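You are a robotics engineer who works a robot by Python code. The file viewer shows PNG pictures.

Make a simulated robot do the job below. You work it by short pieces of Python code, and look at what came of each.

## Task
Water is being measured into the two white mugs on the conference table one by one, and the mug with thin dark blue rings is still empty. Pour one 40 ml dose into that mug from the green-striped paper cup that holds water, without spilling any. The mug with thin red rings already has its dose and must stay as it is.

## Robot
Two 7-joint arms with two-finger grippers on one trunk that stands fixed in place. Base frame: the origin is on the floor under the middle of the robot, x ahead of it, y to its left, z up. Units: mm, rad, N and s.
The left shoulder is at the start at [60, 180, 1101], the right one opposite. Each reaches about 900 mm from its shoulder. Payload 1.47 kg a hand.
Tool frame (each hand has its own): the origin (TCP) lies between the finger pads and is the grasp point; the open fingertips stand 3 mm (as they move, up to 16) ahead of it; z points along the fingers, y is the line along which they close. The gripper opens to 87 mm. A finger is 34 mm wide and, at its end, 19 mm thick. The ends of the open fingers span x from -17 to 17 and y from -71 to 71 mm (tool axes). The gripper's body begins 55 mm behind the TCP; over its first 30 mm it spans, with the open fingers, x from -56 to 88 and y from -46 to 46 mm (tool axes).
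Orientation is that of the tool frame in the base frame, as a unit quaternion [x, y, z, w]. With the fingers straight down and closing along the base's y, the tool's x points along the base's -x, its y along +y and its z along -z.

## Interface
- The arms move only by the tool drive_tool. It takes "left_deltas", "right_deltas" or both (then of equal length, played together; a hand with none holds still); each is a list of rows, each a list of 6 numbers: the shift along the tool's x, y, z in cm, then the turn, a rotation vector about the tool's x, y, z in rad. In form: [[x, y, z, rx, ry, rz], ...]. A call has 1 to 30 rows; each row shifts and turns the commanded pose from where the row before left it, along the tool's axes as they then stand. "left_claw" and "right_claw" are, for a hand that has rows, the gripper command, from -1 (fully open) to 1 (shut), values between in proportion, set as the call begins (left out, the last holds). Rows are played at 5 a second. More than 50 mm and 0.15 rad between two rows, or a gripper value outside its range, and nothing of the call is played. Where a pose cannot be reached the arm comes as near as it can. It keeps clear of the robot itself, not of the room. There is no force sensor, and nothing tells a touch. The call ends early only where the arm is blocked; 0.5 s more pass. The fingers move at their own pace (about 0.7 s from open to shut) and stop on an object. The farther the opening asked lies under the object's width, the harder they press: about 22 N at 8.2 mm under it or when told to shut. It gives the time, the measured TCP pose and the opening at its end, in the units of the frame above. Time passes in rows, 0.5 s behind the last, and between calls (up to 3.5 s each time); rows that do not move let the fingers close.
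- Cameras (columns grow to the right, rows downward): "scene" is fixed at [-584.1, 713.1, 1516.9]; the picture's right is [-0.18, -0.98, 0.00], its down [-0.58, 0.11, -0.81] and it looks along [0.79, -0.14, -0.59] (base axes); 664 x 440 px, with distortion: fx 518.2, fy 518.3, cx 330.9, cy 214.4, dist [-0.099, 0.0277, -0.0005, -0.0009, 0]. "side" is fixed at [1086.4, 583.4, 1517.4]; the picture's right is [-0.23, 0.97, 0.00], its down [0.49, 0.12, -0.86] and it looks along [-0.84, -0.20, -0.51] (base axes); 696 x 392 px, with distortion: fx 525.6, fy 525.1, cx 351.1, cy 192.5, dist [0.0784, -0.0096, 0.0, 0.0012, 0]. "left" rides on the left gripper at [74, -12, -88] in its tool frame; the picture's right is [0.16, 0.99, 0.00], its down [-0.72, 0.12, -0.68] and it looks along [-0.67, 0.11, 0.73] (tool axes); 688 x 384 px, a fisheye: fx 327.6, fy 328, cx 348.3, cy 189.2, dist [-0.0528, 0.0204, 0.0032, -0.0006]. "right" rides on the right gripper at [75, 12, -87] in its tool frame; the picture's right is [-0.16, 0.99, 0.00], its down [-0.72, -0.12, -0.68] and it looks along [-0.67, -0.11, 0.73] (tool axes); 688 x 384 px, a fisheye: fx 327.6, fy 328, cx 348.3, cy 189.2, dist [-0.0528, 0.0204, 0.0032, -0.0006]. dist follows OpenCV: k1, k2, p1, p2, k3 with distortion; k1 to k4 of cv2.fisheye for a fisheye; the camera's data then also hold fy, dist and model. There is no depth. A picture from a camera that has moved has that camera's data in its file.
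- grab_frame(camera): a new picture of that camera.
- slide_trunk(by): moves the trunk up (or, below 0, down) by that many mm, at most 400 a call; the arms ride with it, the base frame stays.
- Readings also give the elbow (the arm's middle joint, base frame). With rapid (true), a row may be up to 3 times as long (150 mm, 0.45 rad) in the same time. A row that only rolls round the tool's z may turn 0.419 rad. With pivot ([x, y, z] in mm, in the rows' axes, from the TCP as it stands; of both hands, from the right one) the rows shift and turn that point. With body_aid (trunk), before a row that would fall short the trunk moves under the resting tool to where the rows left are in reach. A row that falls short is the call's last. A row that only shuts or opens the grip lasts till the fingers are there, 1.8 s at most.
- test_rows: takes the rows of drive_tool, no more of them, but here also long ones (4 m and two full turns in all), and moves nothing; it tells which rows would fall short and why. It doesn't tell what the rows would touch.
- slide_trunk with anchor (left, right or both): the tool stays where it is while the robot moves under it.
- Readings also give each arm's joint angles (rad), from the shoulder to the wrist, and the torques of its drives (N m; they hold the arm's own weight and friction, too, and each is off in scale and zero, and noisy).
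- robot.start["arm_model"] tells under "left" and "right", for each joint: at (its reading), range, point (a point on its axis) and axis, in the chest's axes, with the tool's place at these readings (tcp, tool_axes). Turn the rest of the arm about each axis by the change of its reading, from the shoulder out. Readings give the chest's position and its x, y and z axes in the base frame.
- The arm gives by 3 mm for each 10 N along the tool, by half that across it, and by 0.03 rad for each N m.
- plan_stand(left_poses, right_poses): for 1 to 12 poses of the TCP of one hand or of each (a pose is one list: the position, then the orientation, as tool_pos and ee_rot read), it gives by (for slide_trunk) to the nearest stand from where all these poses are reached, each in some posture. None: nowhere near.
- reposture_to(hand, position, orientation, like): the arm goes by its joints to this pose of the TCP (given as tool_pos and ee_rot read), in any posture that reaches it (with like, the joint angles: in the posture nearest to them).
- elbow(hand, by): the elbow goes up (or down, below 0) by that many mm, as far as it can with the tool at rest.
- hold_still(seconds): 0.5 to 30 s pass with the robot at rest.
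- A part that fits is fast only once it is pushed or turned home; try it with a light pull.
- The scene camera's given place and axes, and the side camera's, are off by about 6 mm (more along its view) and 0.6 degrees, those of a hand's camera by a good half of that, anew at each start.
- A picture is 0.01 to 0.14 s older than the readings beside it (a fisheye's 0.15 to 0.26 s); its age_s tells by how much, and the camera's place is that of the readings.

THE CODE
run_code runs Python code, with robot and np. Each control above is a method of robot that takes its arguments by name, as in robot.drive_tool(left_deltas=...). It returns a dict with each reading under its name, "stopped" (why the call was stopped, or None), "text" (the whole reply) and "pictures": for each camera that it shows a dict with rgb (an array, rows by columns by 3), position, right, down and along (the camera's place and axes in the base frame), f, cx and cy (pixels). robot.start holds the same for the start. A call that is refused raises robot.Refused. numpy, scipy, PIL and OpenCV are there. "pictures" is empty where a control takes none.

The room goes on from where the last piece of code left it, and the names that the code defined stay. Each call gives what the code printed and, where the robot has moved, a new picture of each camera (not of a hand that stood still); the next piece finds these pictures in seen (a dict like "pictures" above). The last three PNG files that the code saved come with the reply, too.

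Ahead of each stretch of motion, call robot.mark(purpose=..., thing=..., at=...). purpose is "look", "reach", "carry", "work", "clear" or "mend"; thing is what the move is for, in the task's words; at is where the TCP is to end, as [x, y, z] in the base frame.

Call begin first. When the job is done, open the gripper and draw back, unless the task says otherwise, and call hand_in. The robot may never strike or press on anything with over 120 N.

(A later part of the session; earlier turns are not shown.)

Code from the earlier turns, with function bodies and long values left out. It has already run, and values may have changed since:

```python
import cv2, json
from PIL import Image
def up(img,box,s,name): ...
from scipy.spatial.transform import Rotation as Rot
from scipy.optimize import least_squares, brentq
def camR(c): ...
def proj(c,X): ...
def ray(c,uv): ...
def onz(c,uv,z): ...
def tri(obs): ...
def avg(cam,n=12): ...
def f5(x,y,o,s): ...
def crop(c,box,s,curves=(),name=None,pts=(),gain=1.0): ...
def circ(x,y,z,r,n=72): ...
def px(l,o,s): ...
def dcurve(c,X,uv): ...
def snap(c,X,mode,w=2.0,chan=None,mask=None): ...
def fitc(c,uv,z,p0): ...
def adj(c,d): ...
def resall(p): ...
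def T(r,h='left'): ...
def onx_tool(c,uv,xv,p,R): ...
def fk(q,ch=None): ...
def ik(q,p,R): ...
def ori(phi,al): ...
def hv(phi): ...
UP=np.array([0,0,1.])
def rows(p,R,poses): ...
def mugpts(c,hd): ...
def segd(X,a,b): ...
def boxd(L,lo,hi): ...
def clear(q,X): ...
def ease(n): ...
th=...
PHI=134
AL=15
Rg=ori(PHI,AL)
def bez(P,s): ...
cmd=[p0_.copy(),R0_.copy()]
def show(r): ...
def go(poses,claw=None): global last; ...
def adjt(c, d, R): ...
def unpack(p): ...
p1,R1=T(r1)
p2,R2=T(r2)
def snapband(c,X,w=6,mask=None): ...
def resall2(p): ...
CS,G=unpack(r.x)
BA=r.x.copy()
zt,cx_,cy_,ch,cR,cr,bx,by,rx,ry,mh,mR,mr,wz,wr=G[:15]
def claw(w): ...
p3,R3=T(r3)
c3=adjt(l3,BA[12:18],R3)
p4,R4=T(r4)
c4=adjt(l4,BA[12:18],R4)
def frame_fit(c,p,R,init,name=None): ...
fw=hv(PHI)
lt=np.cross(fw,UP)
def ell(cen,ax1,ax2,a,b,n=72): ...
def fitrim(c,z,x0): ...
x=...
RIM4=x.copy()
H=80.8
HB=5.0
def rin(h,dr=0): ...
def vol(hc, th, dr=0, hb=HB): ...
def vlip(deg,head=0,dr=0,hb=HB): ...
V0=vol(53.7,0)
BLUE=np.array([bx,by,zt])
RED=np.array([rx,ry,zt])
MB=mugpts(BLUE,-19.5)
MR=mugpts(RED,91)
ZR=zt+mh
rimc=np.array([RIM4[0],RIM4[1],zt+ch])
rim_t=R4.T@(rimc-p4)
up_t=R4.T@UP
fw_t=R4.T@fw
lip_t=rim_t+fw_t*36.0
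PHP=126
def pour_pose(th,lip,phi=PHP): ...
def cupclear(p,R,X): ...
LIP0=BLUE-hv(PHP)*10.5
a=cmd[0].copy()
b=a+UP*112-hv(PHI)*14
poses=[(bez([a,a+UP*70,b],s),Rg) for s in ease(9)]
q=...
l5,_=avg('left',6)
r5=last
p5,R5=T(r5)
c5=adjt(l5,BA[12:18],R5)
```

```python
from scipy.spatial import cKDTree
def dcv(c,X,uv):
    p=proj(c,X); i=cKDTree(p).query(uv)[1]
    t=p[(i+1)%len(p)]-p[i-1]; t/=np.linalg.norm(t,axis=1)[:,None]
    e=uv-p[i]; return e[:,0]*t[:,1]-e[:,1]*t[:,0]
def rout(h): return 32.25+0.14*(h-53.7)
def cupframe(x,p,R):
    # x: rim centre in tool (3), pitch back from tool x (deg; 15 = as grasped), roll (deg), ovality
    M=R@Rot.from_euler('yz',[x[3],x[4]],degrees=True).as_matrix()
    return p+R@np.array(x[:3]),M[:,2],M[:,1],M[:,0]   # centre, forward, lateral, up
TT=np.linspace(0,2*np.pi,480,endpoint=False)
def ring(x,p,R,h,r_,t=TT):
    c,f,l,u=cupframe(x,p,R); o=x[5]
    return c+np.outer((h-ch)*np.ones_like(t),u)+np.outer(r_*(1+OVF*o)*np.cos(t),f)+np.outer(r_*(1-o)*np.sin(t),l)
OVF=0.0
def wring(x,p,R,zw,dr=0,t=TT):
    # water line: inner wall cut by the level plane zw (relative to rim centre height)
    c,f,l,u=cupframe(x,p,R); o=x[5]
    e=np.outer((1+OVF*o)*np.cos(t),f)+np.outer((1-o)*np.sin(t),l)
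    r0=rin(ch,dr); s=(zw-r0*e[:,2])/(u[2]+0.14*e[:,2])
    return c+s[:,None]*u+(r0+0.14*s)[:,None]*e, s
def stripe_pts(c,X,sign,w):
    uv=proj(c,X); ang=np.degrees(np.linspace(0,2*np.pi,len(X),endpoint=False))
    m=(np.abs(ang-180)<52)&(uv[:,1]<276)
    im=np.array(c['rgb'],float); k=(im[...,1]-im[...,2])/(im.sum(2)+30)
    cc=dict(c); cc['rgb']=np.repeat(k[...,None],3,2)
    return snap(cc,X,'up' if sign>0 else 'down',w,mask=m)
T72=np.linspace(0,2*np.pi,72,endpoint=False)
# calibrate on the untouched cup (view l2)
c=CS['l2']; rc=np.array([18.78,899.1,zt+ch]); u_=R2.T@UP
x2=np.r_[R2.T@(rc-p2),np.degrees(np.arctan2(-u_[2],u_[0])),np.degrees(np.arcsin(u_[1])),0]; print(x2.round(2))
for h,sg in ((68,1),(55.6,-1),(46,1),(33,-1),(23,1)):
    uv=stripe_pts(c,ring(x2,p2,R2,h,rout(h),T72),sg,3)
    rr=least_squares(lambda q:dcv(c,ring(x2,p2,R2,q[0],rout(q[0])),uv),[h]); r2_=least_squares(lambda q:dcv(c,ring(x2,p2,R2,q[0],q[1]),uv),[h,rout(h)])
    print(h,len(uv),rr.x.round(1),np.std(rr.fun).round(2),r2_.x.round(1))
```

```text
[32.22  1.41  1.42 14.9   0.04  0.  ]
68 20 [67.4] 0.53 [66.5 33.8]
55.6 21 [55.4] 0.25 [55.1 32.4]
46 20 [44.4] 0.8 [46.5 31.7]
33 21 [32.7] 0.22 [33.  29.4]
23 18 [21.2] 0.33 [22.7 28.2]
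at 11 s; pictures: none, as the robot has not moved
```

```python
STR=((67.4,1),(55.4,-1),(44.4,1),(32.7,-1),(21.2,1))
def fitcup(c,p,R,x0,rimpts=None,ws=(6,3.5,3.5)):
    x=np.array(x0,float)
    if rimpts is not None:
        x=least_squares(lambda x:np.r_[dcv(c,ring(x,p,R,ch,35.6),rimpts),(x[4]-x0[4])*.5,(x[5]-x0[5])*100],x,x_scale=[1,1,1,1,1,.02]).x
    for w in ws:
        ro=snapband(c,ring(x,p,R,ch,35.6,T72),w+3)
        so=[stripe_pts(c,ring(x,p,R,h,rout(h),T72),sg,min(w,4 if h>40 else 2.5)) for h,sg in STR]
        def f(x): return np.concatenate([dcv(c,ring(x,p,R,ch,35.6),ro)]+[dcv(c,ring(x,p,R,h,rout(h)),uv) for (h,sg),uv in zip(STR,so) if len(uv)])
        rr=least_squares(f,x,loss='soft_l1',f_scale=.5,x_scale=[1,1,1,1,1,.02]); x=rr.x
    return x,np.median(np.abs(rr.fun))
def inside_rim(c,x,p,R,uv,marg=5):
    poly=proj(c,ring(x,p,R,ch,35.6,T72)).astype(np.float32)
    return np.array([cv2.pointPolygonTest(poly,(float(a),float(b)),True)>marg for a,b in uv])
def fitwater(c,p,R,x,z0,ws=(8,3),arc=75,marg=7):
    z=z0; ang=(np.degrees(T72)+180)%360-180
    for w in ws:
        X,s=wring(x,p,R,z,0,T72); m=(np.abs(ang)<arc)&inside_rim(c,x,p,R,proj(c,X),marg)
        uv=snap(c,X,'up',w,mask=m)
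        rr=least_squares(lambda q:dcv(c,wring(x,p,R,q[0],DRW)[0],uv),[z],loss='soft_l1',f_scale=.4); z=rr.x[0]
    u=cupframe(x,p,R)[3]; th=np.arccos(u[2]); hc=ch+z/u[2]
    return z,np.degrees(th),vol(hc,th),np.median(np.abs(rr.fun)),uv
DRW=0.2
def overlay(c,p,R,x,z,name,uv=None,box=(215,10,490,300)):
    cv=[(ring(x,p,R,ch,35.6,T72),(255,0,0))]+[(ring(x,p,R,h,rout(h),T72[24:49]),(255,0,255)) for h,sg in STR]
    if z is not None: cv.append((wring(x,p,R,z,DRW,T72)[0],(0,0,255)))
    crop(c,box,4,cv,name=name,pts=[(uv,(255,255,0))] if uv is not None and len(uv) else ())
for nm,c,p,R,x0,rp,z0 in (('l2',CS['l2'],p2,R2,x2,None,-28),('l3',c3,p3,R3,np.r_[31.6,.7,-3.7,15,0,0],None,-28),('l4',c4,p4,R4,np.r_[31.6,.7,-3.7,15,0,.05],None,-28),
   ('l5',c5,p5,R5,np.r_[31.6,.7,1,0,0,.05],px([(90,330),(200,170),(420,127),(700,178),(900,305),(995,460),(920,590),(640,638),(420,600),(220,505)],(215,20),4),-28)):
    x,e=fitcup(c,p,R,x0,rp); w=fitwater(c,p,R,x,z0); print(nm,x.round(2),round(e,2),np.round(w[:4],2))
x5=x.copy(); overlay(c5,p5,R5,x5,w[0],'a.png',w[4])
```

```text
l2 [ 3.228e+01  1.360e+00  1.200e+00  1.512e+01 -2.000e-02  1.000e-02] 0.25 [-2.7670e+01  2.3000e-01  1.1088e+02  1.0000e-01]
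l3 [ 3.154e+01 -4.000e-01 -3.530e+00  1.523e+01 -4.000e-02  1.000e-02] 0.25 [-2.7690e+01  1.7000e-01  1.1082e+02  7.0000e-02]
l4 [31.62  0.69 -3.85 15.09 -0.09  0.05] 0.2 [-27.7    0.18 110.81   0.12]
l5 [28.51  1.14  1.92  2.11  1.13  0.06] 0.3 [-27.14  12.87 110.72   0.42]
at 11 s; pictures: a.png
```

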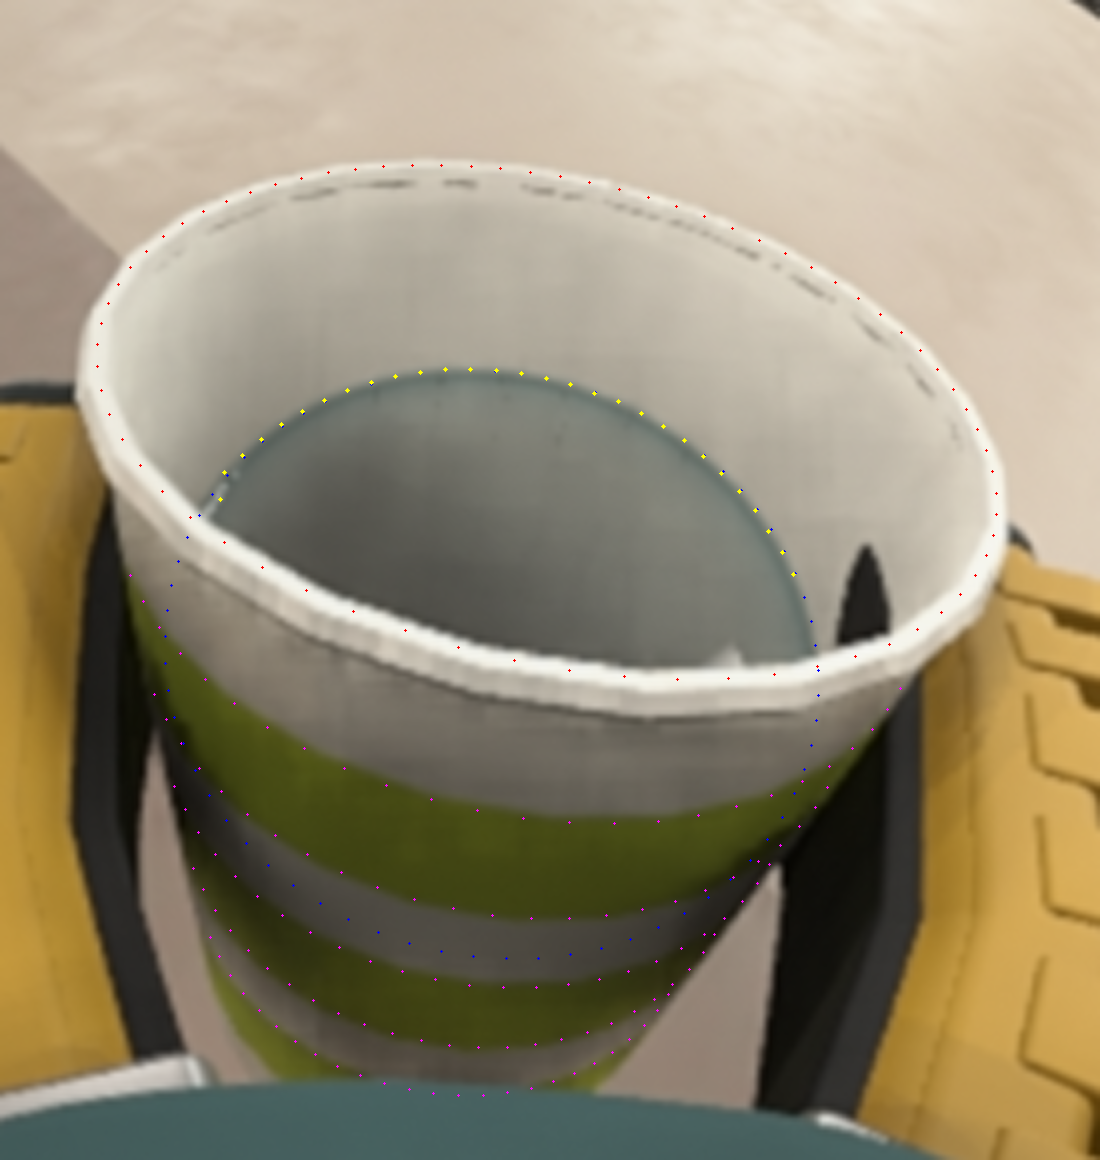

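```python
np.set_printoptions(suppress=True)
def measure(x0,z0,name='a.png',n=6,ws=(8,3),arc=75,rimpts=None,marg=7):
    l,_=avg('left',n); p,R=T(last); c=adjt(l,BA[12:18],R)
    x,e=fitcup(c,p,R,x0,rimpts); w=fitwater(c,p,R,x,z0,ws,arc,marg)
    print('cup in tool',x.round(3),round(e,2),'zw,tilt,V,res',np.round(w[:4],2),'n',len(w[4]))
    overlay(c,p,R,x,w[0],name,w[4]); return x,w,c
last=robot.hold_still(seconds=1.5); show(last)
x6,w6,c6=measure(x5,-27.1)
```

```text
t 12.6 stopped None pos [ 32.3 885.4 910.8] err [-0.2 -0.2 -1.1] roterr deg (tool) [-0.12  0.03 -0.07] grip 58.1
 q [1.091, 0.892, -0.534, 1.328, -1.712, 0.777, -0.545] tau [-1.81, -26.0, -4.89, -5.85, -0.55, 1.38, 0.02] elbow [184.6, 509.6, 1197.5] chest [30.7, -0.1, 1101.5]
cup in tool [28.489  1.181  1.934  2.156  1.215  0.06 ] 0.3 zw,tilt,V,res [-27.16  12.86 110.66   0.14] n 29
at 13 s; pictures: scene, side, a.png
```

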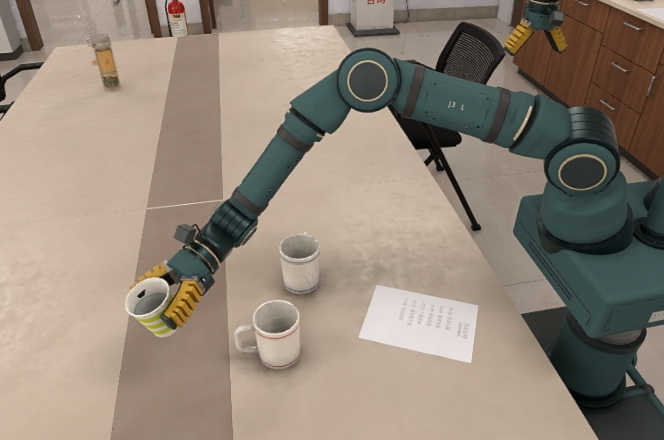

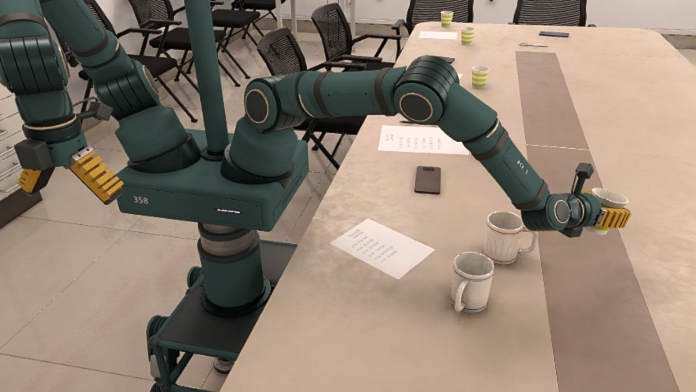

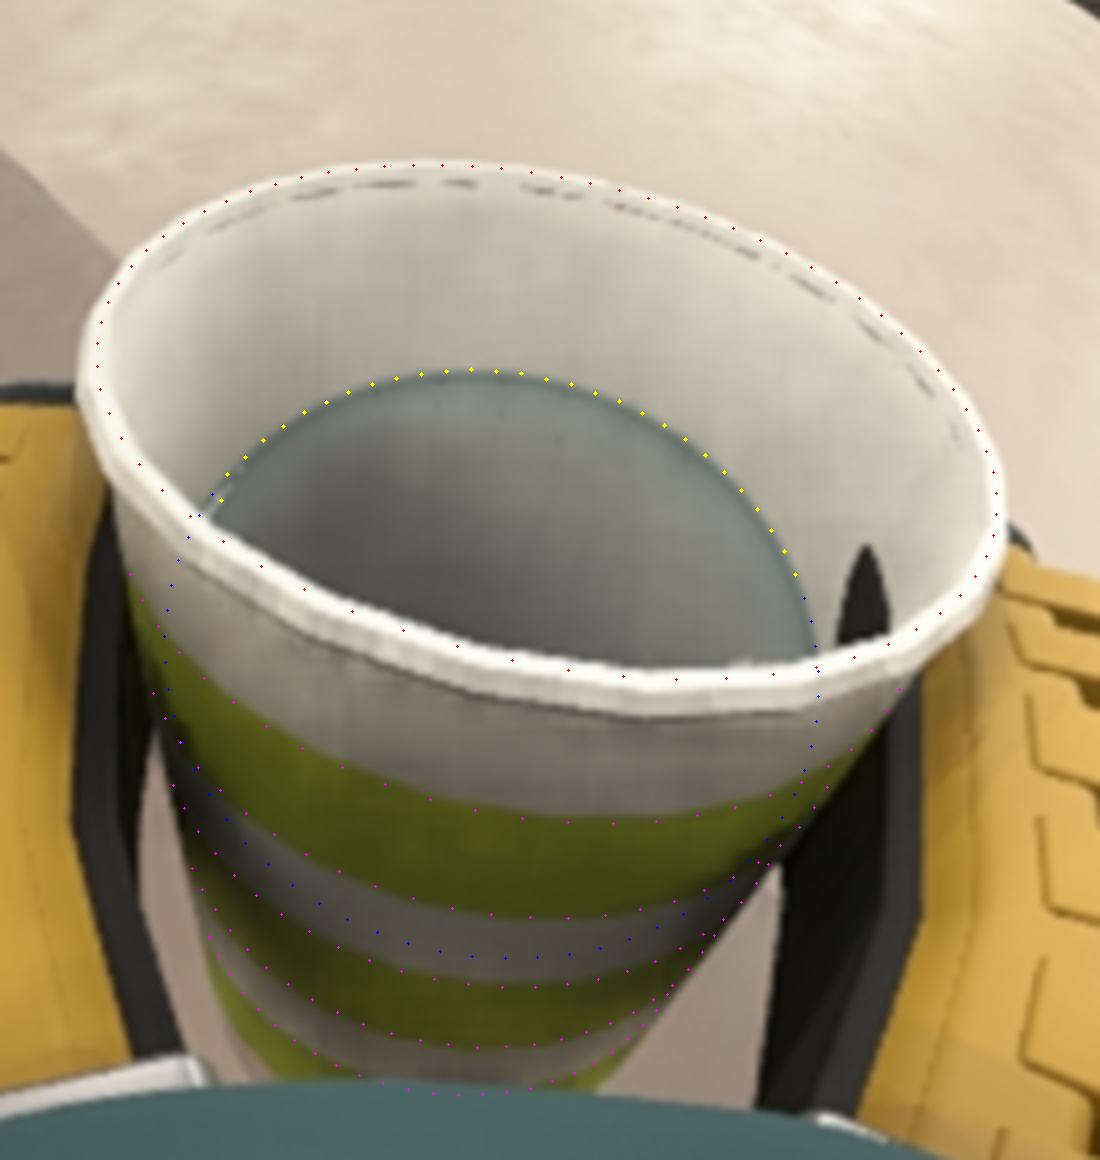

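```python
p6,R6=T(last)
crop(c6,(130,80,540,320),3,name='a.png',gain=1.5)
print('left y/b',onx_tool(c6,px([(140,1060),(75,830),(78,700),(88,560),(108,490)],(215,10),4),16.5,p6,R6).round(1))
print('right y/b',onx_tool(c6,px([(865,1100),(920,915),(920,800),(918,690)],(215,10),4),16.5,p6,R6).round(1))
print('patch',onx_tool(c6,px([(867,545),(840,635),(888,625)],(215,10),4),16.5,p6,R6).round(1))
def setcup(x):
    global rim_t,up_t,fw_t,lip_t,Mc
    Mc=Rot.from_euler('yz',[x[3],x[4]],degrees=True).as_matrix()
    rim_t=np.array(x[:3]); up_t=Mc[:,0]; fw_t=Mc[:,2]; lip_t=rim_t+fw_t*36.0
setcup(x6)
def pour_pose(th,lip,phi=PHP):
    R=ori(phi,th)@Mc.T; return lip-R@lip_t,R
def minlip(th,cl,d=10.5,phi=PHP):
    for z in np.arange(110,5,-1.):
        p,R=pour_pose(th,np.r_[(BLUE-hv(phi)*d)[:2],ZR+z],phi)
        if cupclear(p,R,MBf)<cl: return z+1
MBf=np.vstack([MB,circ(bx,by,ZR,38.4,120),circ(bx,by,ZR-1,40.4,120)])
print([(th,minlip(th,10)) for th in (13,20,25,30,34,38,42,46,50,54)])
print('lip now',p6+R6@lip_t,ZR)
```

```text
left y/b [[ 16.5 -17.6 -53.2]
 [ 16.5 -24.1 -39.5]
 [ 16.5 -26.5 -29.3]
 [ 16.5 -29.7 -15.5]
 [ 16.5 -30.6  -6.8]]
right y/b [[ 16.5  18.4 -51.6]
 [ 16.5  24.  -38.6]
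 [ 16.5  26.1 -29. ]
 [ 16.5  28.5 -17.8]]
patch [[ 16.5  28.2  -0.1]
 [ 16.5  23.4 -12.8]
 [ 16.5  27.7 -10.6]]
[(13, np.float64(87.0)), (20, np.float64(79.0)), (25, np.float64(67.0)), (30, np.float64(56.0)), (34, np.float64(50.0)), (38, np.float64(44.0)), (42, np.float64(40.0)), (46, np.float64(36.0)), (50, np.float64(32.0)), (54, np.float64(29.0))]
lip now [  2.40499442 918.1564836  929.83848895] 849.3694281752374
at 13 s; pictures: a.png
```

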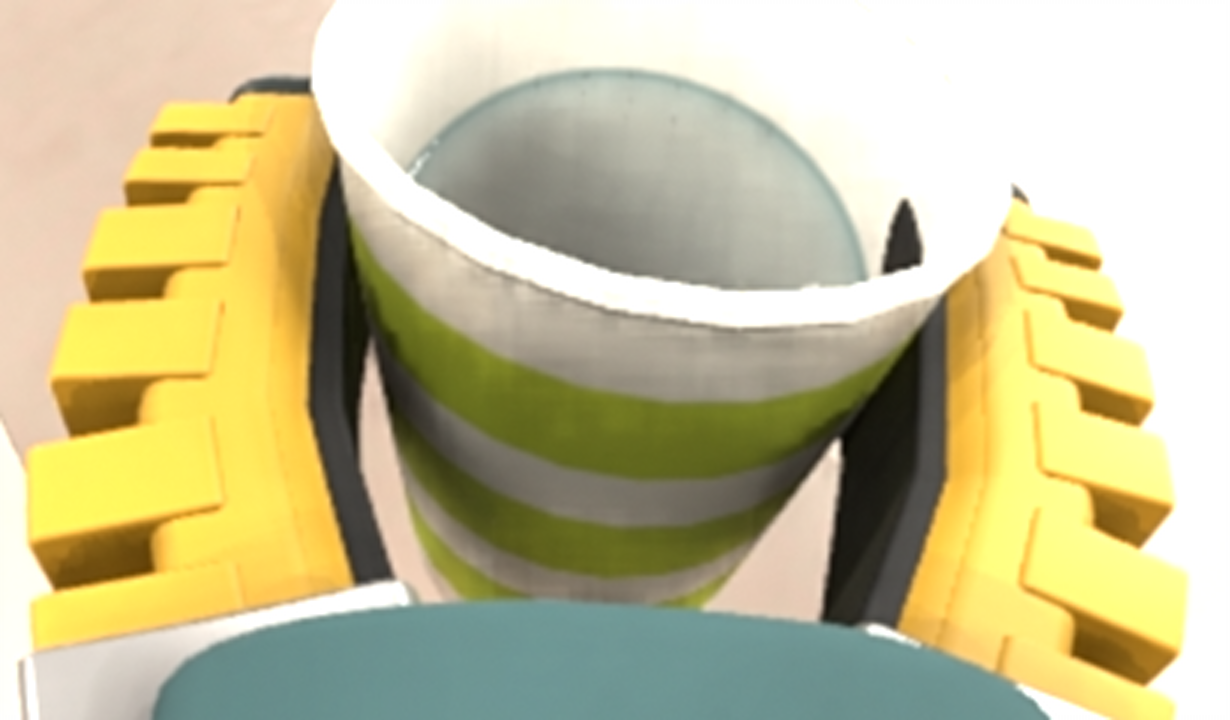

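```python
def ss(t,a=0,b=1): 
    u=np.clip((t-a)/(b-a),0,1); return u*u*(3-2*u)
lipA=cmd[0]+cmd[1]@lip_t; Rc=cmd[1]@Mc
LIP0=BLUE-hv(PHP)*10.5
N=24; poses=[]
R_end=pour_pose(34,np.zeros(3))[1]
for t in np.arange(1,N+1)/N:
    s=ss(t,0,.92); k=ss(t,.55,1.0)
    xy=lipA[:2]+(LIP0[:2]-lipA[:2])*s
    z=lipA[2]+(ZR+102-lipA[2])*ss(t,0,.35)-(102-51)*ss(t,.6,1.0)
    Rb=ori(PHI+(PHP-PHI)*s,AL); R=Rb@Rot.from_rotvec(Rot.from_matrix(ori(PHP,AL).T@R_end).as_rotvec()*k).as_matrix()
    poses.append((np.r_[xy,z]-R@lip_t,R))
q=np.array(last['left_joint angles'])
for p,R in poses:
    q,e=ik(q,p,R); print(p.round(),round(np.degrees(np.arccos((R@up_t)[2])),1),q.round(2),round(clear(q,MB)),round(clear(q,MR)),round(cupclear(p,R,MBf)),round(cupclear(p,R,MR)))
tp=[pour_pose(th,np.r_[LIP0[:2],ZR+h]) for th,h in ((40,42),(47,35),(54,29),(58,27))]
print(robot.test_rows(left_deltas=rows(cmd[0],cmd[1],poses+tp))['text'])
carry=poses
```

```text
[ 34. 884. 913.] 12.9 [ 1.09  0.89 -0.54  1.34 -1.72  0.78 -0.54] 75 72 232 89
[ 37. 879. 915.] 12.9 [ 1.07  0.87 -0.54  1.36 -1.73  0.79 -0.52] 73 72 226 86
[ 43. 871. 918.] 12.9 [ 1.05  0.86 -0.54  1.41 -1.74  0.8  -0.5 ] 71 71 216 81
[ 50. 860. 921.] 12.9 [ 1.02  0.83 -0.55  1.46 -1.76  0.81 -0.48] 68 70 204 75
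[ 59. 847. 925.] 12.9 [ 0.99  0.81 -0.55  1.52 -1.78  0.83 -0.45] 66 68 188 70
[ 70. 831. 928.] 12.9 [ 0.95  0.78 -0.55  1.58 -1.8   0.86 -0.42] 65 66 171 66
[ 81. 814. 931.] 12.9 [ 0.91  0.75 -0.55  1.64 -1.81  0.89 -0.38] 65 67 151 65
[ 94. 796. 932.] 12.9 [ 0.87  0.73 -0.55  1.71 -1.83  0.93 -0.35] 67 65 130 59
[107. 777. 932.] 12.9 [ 0.83  0.71 -0.55  1.77 -1.83  0.96 -0.32] 59 63 108 54
[121. 757. 932.] 12.9 [ 0.79  0.69 -0.54  1.83 -1.83  1.   -0.3 ] 53 63 86 53
[135. 737. 932.] 12.9 [ 0.74  0.68 -0.53  1.88 -1.83  1.04 -0.27] 47 63 65 57
[149. 717. 932.] 12.9 [ 0.7   0.67 -0.52  1.93 -1.82  1.08 -0.25] 48 67 47 65
[162. 697. 932.] 12.9 [ 0.66  0.66 -0.5   1.98 -1.8   1.12 -0.23] 50 76 37 77
[176. 678. 933.] 13.2 [ 0.63  0.65 -0.49  2.02 -1.78  1.15 -0.21] 48 89 32 92
[188. 659. 933.] 14.5 [ 0.59  0.63 -0.47  2.05 -1.76  1.17 -0.21] 51 105 26 109
[201. 642. 931.] 16.4 [ 0.56  0.62 -0.44  2.08 -1.73  1.17 -0.21] 60 121 28 124
[212. 626. 928.] 18.9 [ 0.54  0.6  -0.42  2.11 -1.7   1.16 -0.21] 58 136 27 138
[221. 612. 923.] 21.7 [ 0.53  0.59 -0.39  2.12 -1.68  1.14 -0.21] 53 150 19 149
[229. 601. 918.] 24.6 [ 0.52  0.58 -0.37  2.14 -1.65  1.12 -0.21] 48 160 10 156
[235. 592. 912.] 27.4 [ 0.52  0.57 -0.35  2.15 -1.64  1.08 -0.22] 43 166 8 160
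[239. 586. 907.] 30.0 [ 0.53  0.56 -0.34  2.15 -1.63  1.05 -0.22] 39 169 12 162
[241. 584. 903.] 32.1 [ 0.54  0.56 -0.33  2.15 -1.62  1.02 -0.23] 37 169 13 162
[241. 584. 900.] 33.5 [ 0.55  0.55 -0.33  2.15 -1.62  1.   -0.24] 35 168 12 160
[241. 584. 899.] 34.0 [ 0.55  0.55 -0.32  2.15 -1.62  0.99 -0.24] 34 167 11 160
every row is in reach
at 13 s; pictures: scene, side
```

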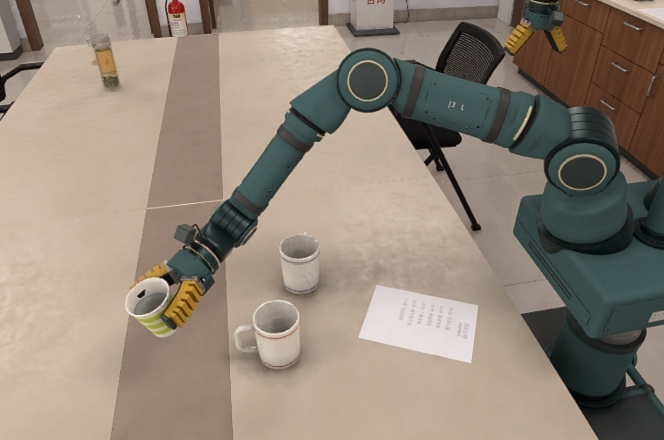

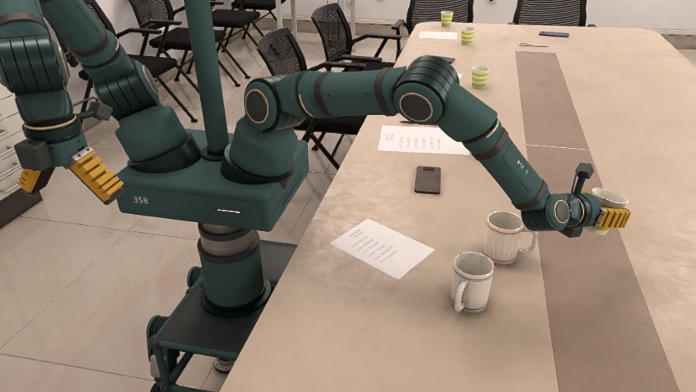

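```python
N=24; poses=[]
R_end=pour_pose(33,np.zeros(3))[1]
for t in np.arange(1,N+1)/N:
    s=ss(t,0,.92); k=ss(t,.52,1.0)
    xy=lipA[:2]+(LIP0[:2]-lipA[:2])*s
    z=lipA[2]+(ZR+102-lipA[2])*ss(t,0,.35)-(102-57)*ss(t,.63,1.0)
    Rb=ori(PHI+(PHP-PHI)*s,AL); R=Rb@Rot.from_rotvec(Rot.from_matrix(ori(PHP,AL).T@R_end).as_rotvec()*k).as_matrix()
    poses.append((np.r_[xy,z]-R@lip_t,R))
cl=[round(cupclear(p,R,MBf)) for p,R in poses]; print(cl)
assert min(cl)>=14
robot.mark(purpose='carry',thing='green-striped paper cup that holds water',at=[float(v) for v in poses[-1][0].round()])
r=go(poses)
x7,w7,c7=measure(x6,-23.5)
```

```text
[232, 226, 216, 204, 188, 171, 151, 130, 108, 86, 65, 47, 37, 32, 27, 31, 31, 24, 15, 12, 16, 16, 15, 14]
Traceback (most recent call last):
  File "code29", line 11, in <module>
    assert min(cl)>=14
           ^^^^^^^^^^^
AssertionError
at 13 s; pictures: none, as the robot has not moved
```

```python
poses=[]
for t in np.arange(1,N+1)/N:
    s=ss(t,0,.90); k=ss(t,.50,1.0)
    xy=lipA[:2]+(LIP0[:2]-lipA[:2])*s
    z=lipA[2]+(ZR+102-lipA[2])*ss(t,0,.35)-(102-58)*ss(t,.64,1.0)
    Rb=ori(PHI+(PHP-PHI)*s,AL); R=Rb@Rot.from_rotvec(Rot.from_matrix(ori(PHP,AL).T@R_end).as_rotvec()*k).as_matrix()
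    poses.append((np.r_[xy,z]-R@lip_t,R))
cl=[round(cupclear(p,R,MBf)) for p,R in poses]; print(cl)
assert min(cl)>=14
robot.mark(purpose='carry',thing='green-striped paper cup that holds water',at=[float(v) for v in poses[-1][0].round()])
r=go(poses)
x7,w7,c7=measure(x6,-23.5)
```

```text
[232, 225, 216, 202, 186, 168, 148, 126, 104, 81, 60, 43, 36, 31, 27, 35, 32, 24, 17, 16, 18, 17, 15, 15]
t 17.6 stopped None pos [241.2 585.3 904.4] err [ 0.5  1.1 -0.4] roterr deg (tool) [ 0.04 -0.15 -0.1 ] grip 58.1
 q [0.525, 0.545, -0.342, 2.152, -1.606, 0.998, -0.248] tau [-3.83, -18.11, -0.13, -2.47, -0.37, 1.21, 0.04] elbow [241.9, 393.8, 1335.7] chest [29.3, 0.2, 1099.6]
cup in tool [28.068 -0.694  1.732  2.59   1.193  0.054] 0.3 zw,tilt,V,res [-24.24  32.71 110.12   1.14] n 23
at 18 s; pictures: scene, left, side, a.png
```

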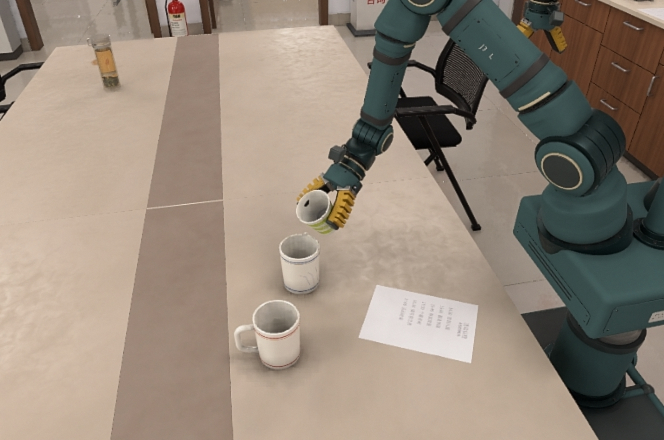

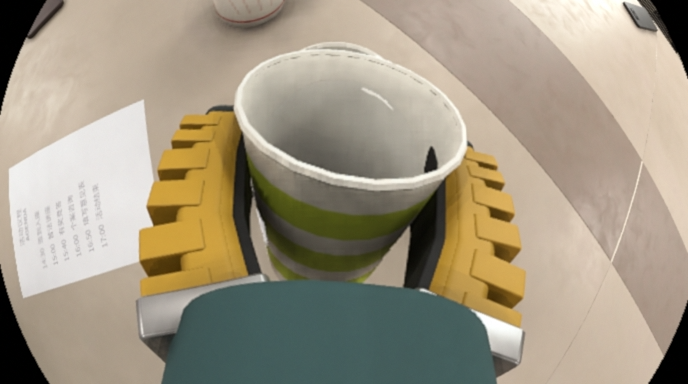

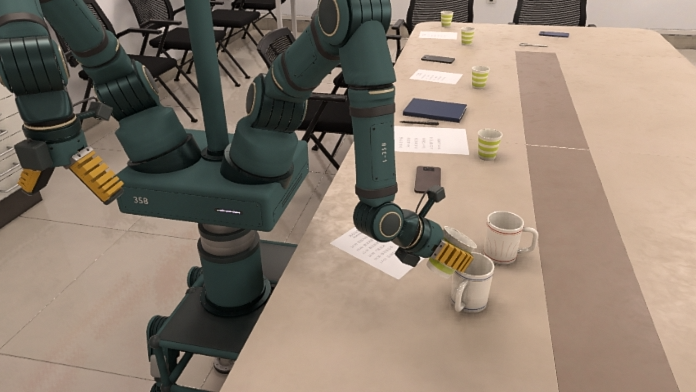

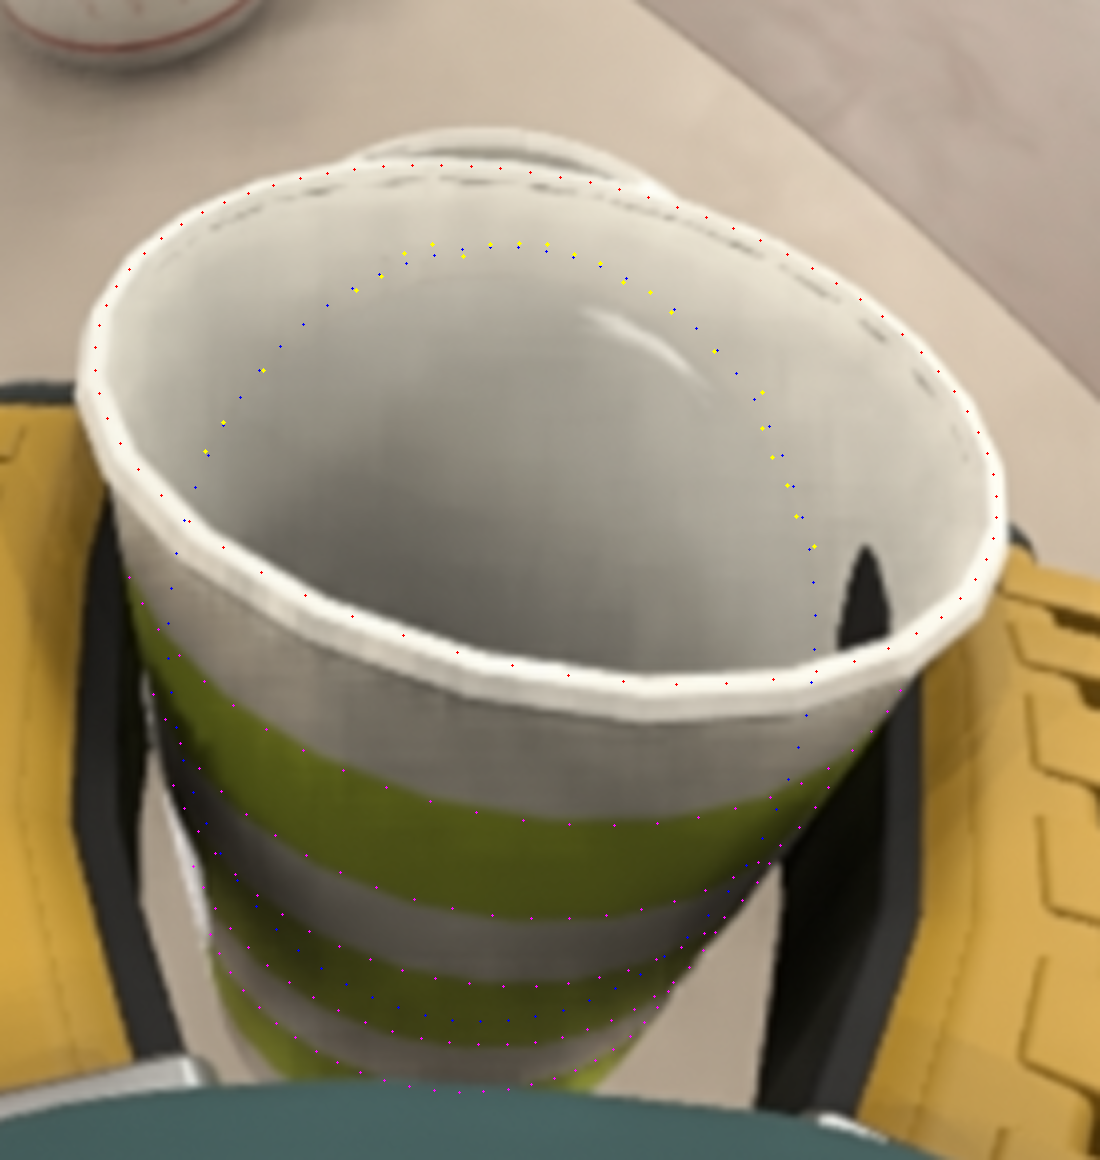

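```python
p7,R7=T(last)
print(R7.T@(c7['position']-p7),R6.T@(c6['position']-p6),R4.T@(c4['position']-p4))
s7,_=avg('scene',6); d7,_=avg('side',6)
s7=adj(s7,BA[0:6]); d7=adj(d7,BA[6:12])
crop(s7,(265,165,375,300),8,name='a.png')
crop(d7,(405,200,525,320),8,name='b.png')
im=c7['rgb'][35:200,230:475].astype(np.float32); g=im-cv2.GaussianBlur(im,(0,0),6)
col=im-im.mean(2,keepdims=True); col=col-np.median(col.reshape(-1,3),0)
o=np.vstack([np.clip(128+g*14,0,255),np.clip(128+col*14,0,255)]).astype(np.uint8)
Image.fromarray(cv2.resize(o,None,fx=4,fy=4,interpolation=cv2.INTER_CUBIC)).save('c.png')
```

```text
[ 69.6496621   -9.55862566 -85.6496239 ] [ 69.84221184  -7.43696583 -85.22739635] [ 70.45469402  -7.88311274 -85.00223961]
at 18 s; pictures: a.png, b.png, c.png
```

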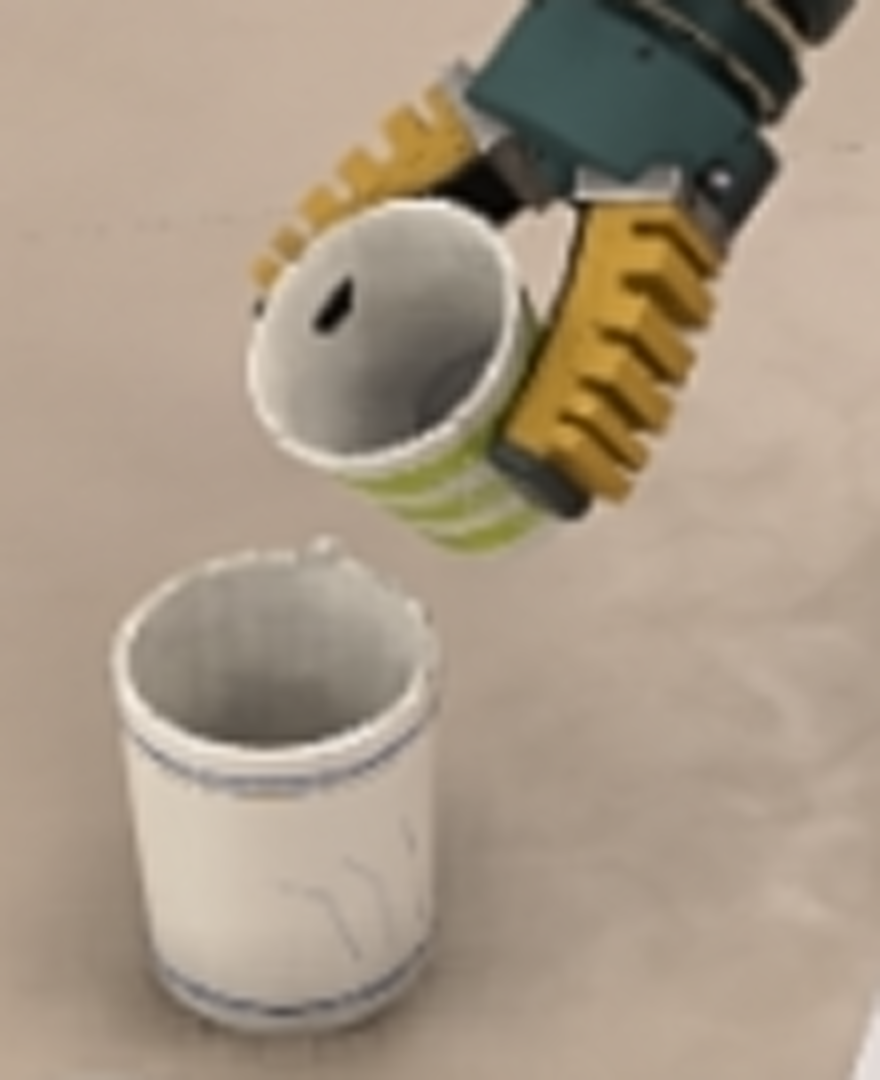

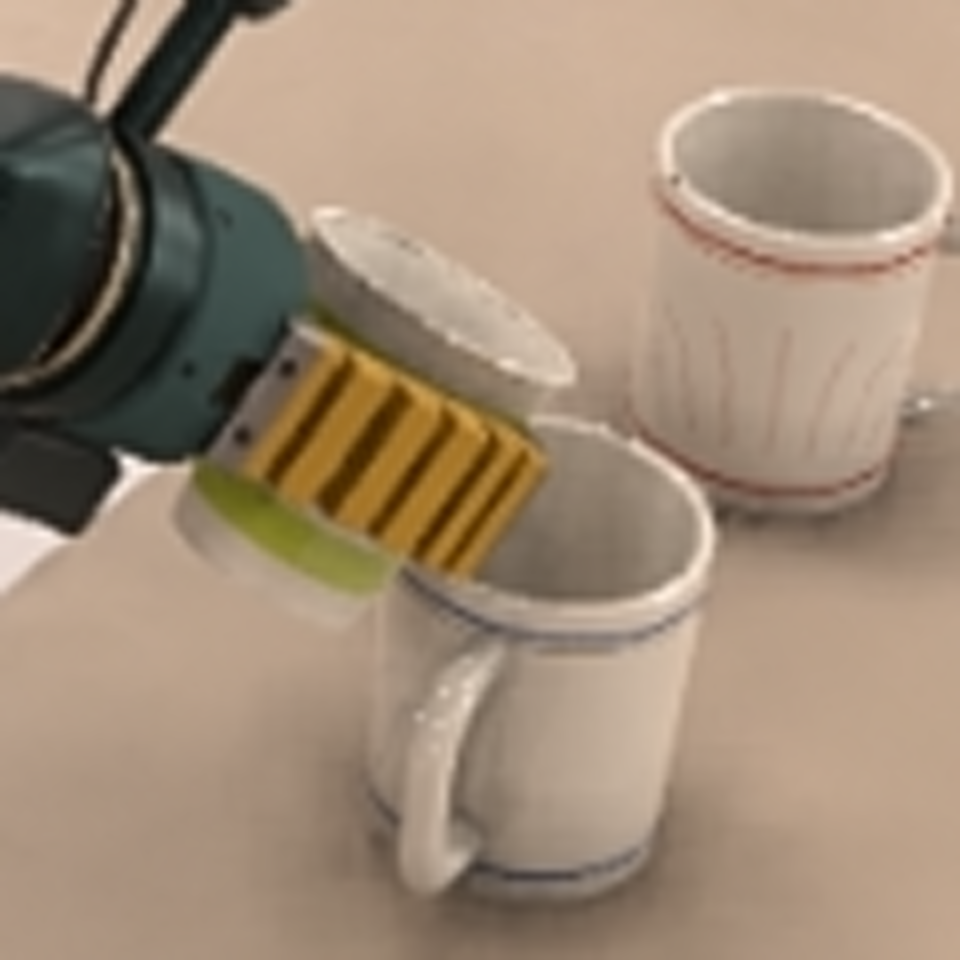

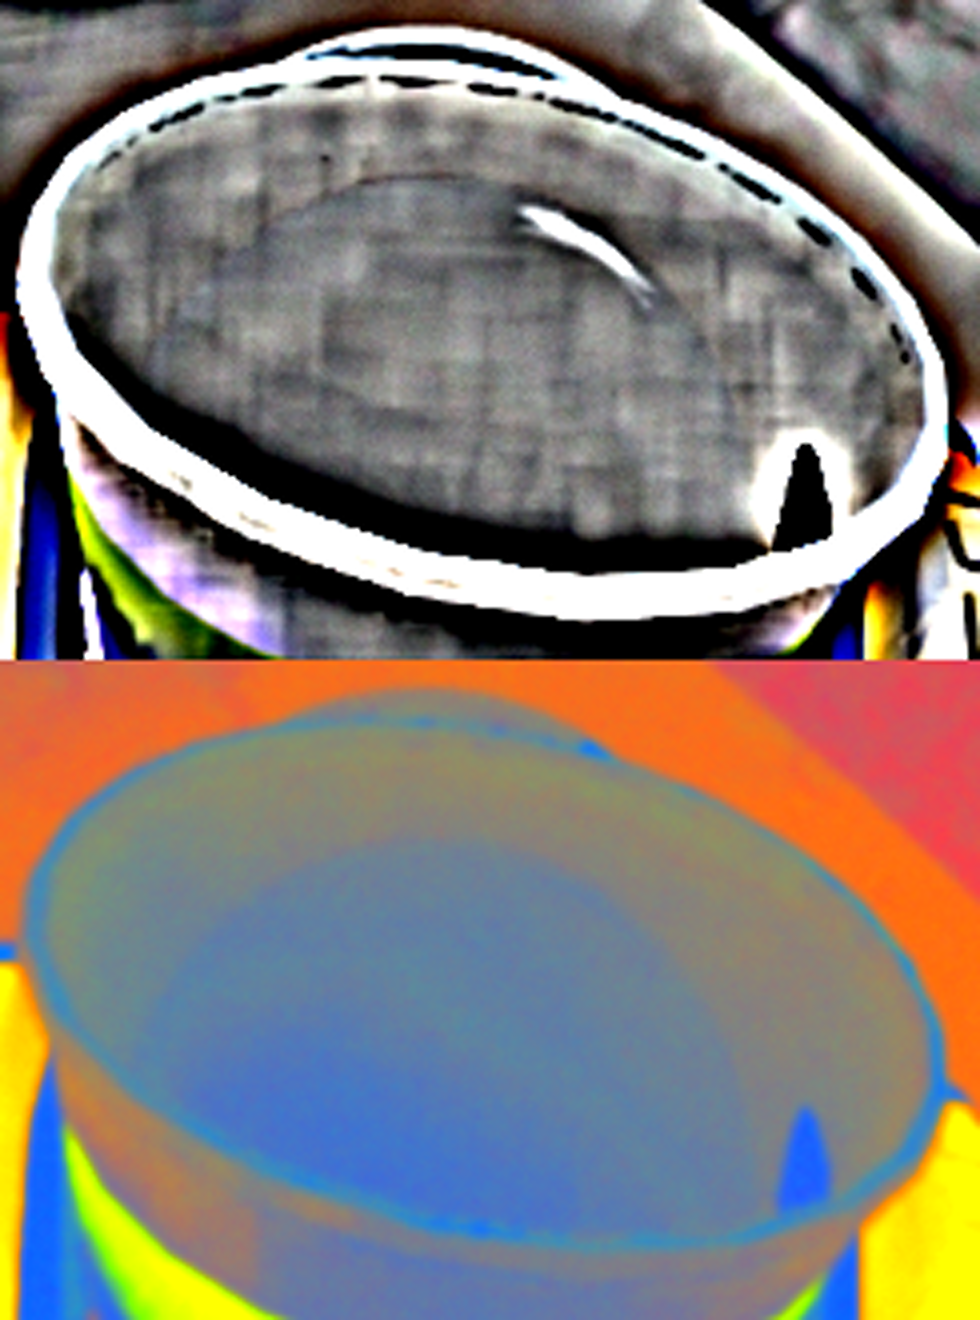

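```python
# fixed camera-in-tool transform, so reading noise does not enter
CT=np.mean([R.T@(c['position']-p) for c,p,R in ((CS['l1'],p1,R1),(CS['l2'],p2,R2),(c4,p4,R4),(c6,p6,R6))],0)
CRt=Rot.from_matrix([camR(c)@R for c,R in ((CS['l1'],R1),(CS['l2'],R2),(c4,R4),(c6,R6))]).mean().as_matrix(); print(CT)
def handcam(l,p,R):
    c=dict(l); c['position']=p+R@CT; M=CRt@R.T; c['right'],c['down'],c['along']=M; return c
c7=handcam(c7,p7,R7); x7,e=fitcup(c7,p7,R7,x6); print(x7.round(2),e)
def tint(c,sig=0.8):
    im=np.array(c['rgb'],np.float32); k=(im[...,0]-im[...,2])/im.sum(2)*300
    cc=dict(c); k=cv2.GaussianBlur(k,(0,0),sig); cc['rgb']=np.repeat(k[...,None],3,2); return cc
tc=tint(c7,1.0)
uv0=px([(150,370),(190,290),(260,220),(340,188),(430,178),(520,190),(600,232),(670,300),(715,370),(740,460)],(230,35),4)
rr=least_squares(lambda q:dcv(c7,wring(x7,p7,R7,q[0],q[1])[0],uv0),[-25,0]); print(rr.x,rr.fun.round(1))
ang=(np.degrees(T72)+180)%360-180
X=wring(x7,p7,R7,*rr.x,T72)[0]; m=(np.abs(ang)<80)&inside_rim(c7,x7,p7,R7,proj(c7,X),7); uv=snap(tc,X,'up',4,mask=m)
rr=least_squares(lambda q:dcv(c7,wring(x7,p7,R7,q[0],q[1])[0],uv),rr.x,loss='soft_l1',f_scale=.5); print(rr.x,rr.fun.round(1))
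u=cupframe(x7,p7,R7)[3]; th=np.arccos(u[2]); print(np.degrees(th),vol(ch+rr.x[0]/u[2],th))
r1_=least_squares(lambda q:dcv(c7,wring(x7,p7,R7,q[0],.2)[0],uv),[-25],loss='soft_l1',f_scale=.5); print(r1_.x,r1_.fun.round(1),vol(ch+r1_.x[0]/u[2],th))
cvs=[(ring(x7,p7,R7,ch,35.6,T72),(255,0,0)),(ring(x7,p7,R7,0,25,T72),(255,0,255)),(ring(x7,p7,R7,5,30.5,T72[::2]),(0,255,255)),(circ(bx,by,ZR,mR),(0,0,255))]
crop(s7,(275,175,365,265),11,cvs,name='a.png')
crop(d7,(415,215,505,295),12,cvs,name='b.png')
crop(c7,(215,10,490,300),4,[(circ(bx,by,ZR,mR),(0,0,255)),(wring(x7,p7,R7,*rr.x,T72)[0],(255,0,0))],name='c.png',pts=[(uv,(255,255,0))],gain=1.1)
```

```text
[ 70.69972995  -7.67305046 -85.06500134]
[29.11  1.19  2.31  2.58  1.14  0.05] 0.30347537549926185
code32:9: RuntimeWarning: invalid value encountered in divide
  im=np.array(c['rgb'],np.float32); k=(im[...,0]-im[...,2])/im.sum(2)*300
[-28.46765575   2.4793353 ] [-1.7  1.1  2.2  0.3 -1.1 -0.5 -0.5 -0.1  0.7 -0.5]
Traceback (most recent call last):
  File "code32", line 16, in <module>
    rr=least_squares(lambda q:dcv(c7,wring(x7,p7,R7,q[0],q[1])[0],uv),rr.x,loss='soft_l1',f_scale=.5); print(rr.x,rr.fun.round(1))
  File "code32", line 16, in <lambda>
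    rr=least_squares(lambda q:dcv(c7,wring(x7,p7,R7,q[0],q[1])[0],uv),rr.x,loss='soft_l1',f_scale=.5); print(rr.x,rr.fun.round(1))
                              ~~~^^^^^^^^^^^^^^^^^^^^^^^^^^^^^^^^^^^^
  File "code24", line 4, in dcv
    p=proj(c,X); i=cKDTree(p).query(uv)[1]
                   ~~~~~~~~~~~~~~~~^^^^
ValueError: x must consist of vectors of length 2 but has shape (0,)
at 18 s; pictures: none, as the robot has not moved
```

```python
def tint(c,sig=0.8):
    im=np.array(c['rgb'],np.float32); k=(im[...,0]-im[...,2])/(im.sum(2)+5)*300
    cc=dict(c); k=cv2.GaussianBlur(k,(0,0),sig); cc['rgb']=np.repeat(k[...,None],3,2); return cc
tc=tint(c7,1.0)
X=wring(x7,p7,R7,*rr.x,T72)[0]; m=(np.abs(ang)<80)&inside_rim(c7,x7,p7,R7,proj(c7,X),7); uv=snap(tc,X,'up',4,mask=m)
rr=least_squares(lambda q:dcv(c7,wring(x7,p7,R7,q[0],q[1])[0],uv),rr.x,loss='soft_l1',f_scale=.5); print(rr.x,rr.fun.round(1))
u=cupframe(x7,p7,R7)[3]; th=np.arccos(u[2]); print(np.degrees(th),vol(ch+rr.x[0]/u[2],th))
r1_=least_squares(lambda q:dcv(c7,wring(x7,p7,R7,q[0],.2)[0],uv),[-25],loss='soft_l1',f_scale=.5); print(r1_.x,r1_.fun.round(1),vol(ch+r1_.x[0]/u[2],th))
uv7=uv.copy()
cvs=[(ring(x7,p7,R7,ch,35.6,T72),(255,0,0)),(ring(x7,p7,R7,0,25,T72),(255,0,255)),(ring(x7,p7,R7,5,30.5,T72[::2]),(0,255,255)),(circ(bx,by,ZR,mR),(0,0,255))]
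crop(s7,(275,175,365,265),11,cvs,name='a.png')
crop(d7,(415,215,505,295),12,cvs,name='b.png')
crop(c7,(215,10,490,300),4,[(circ(bx,by,ZR,mR),(0,0,255)),(wring(x7,p7,R7,*rr.x,T72)[0],(255,0,0))],name='c.png',pts=[(uv,(255,255,0))],gain=1.1)
```

```text
[-30.63314826   4.34368572] [ 0.7 -0.2 -1.7 -0.8 -0.7 -0.2 -0.5  0.1  1.9  0.8  3.   1.5  1.9  0.8
  0.1 -0.8 -1.8 -0.7 -0.1 -0.4  0.4 -0.   0.1  0.3 -0.5  0.4  0.2 -0.1
 -0.4]
32.726174940358845 88.82481279126573
[-26.55824102] [-0.6 -1.5 -3.  -2.  -1.9 -1.1 -1.2 -0.2  1.8  1.1  3.8  2.7  3.7  3.
  2.9  2.6  2.3  2.8  2.8  1.9  2.2  1.2  0.9  0.6 -0.6 -0.1 -0.5 -1.2
 -1.6] 102.22053577526992
at 18 s; pictures: a.png, b.png, c.png
```

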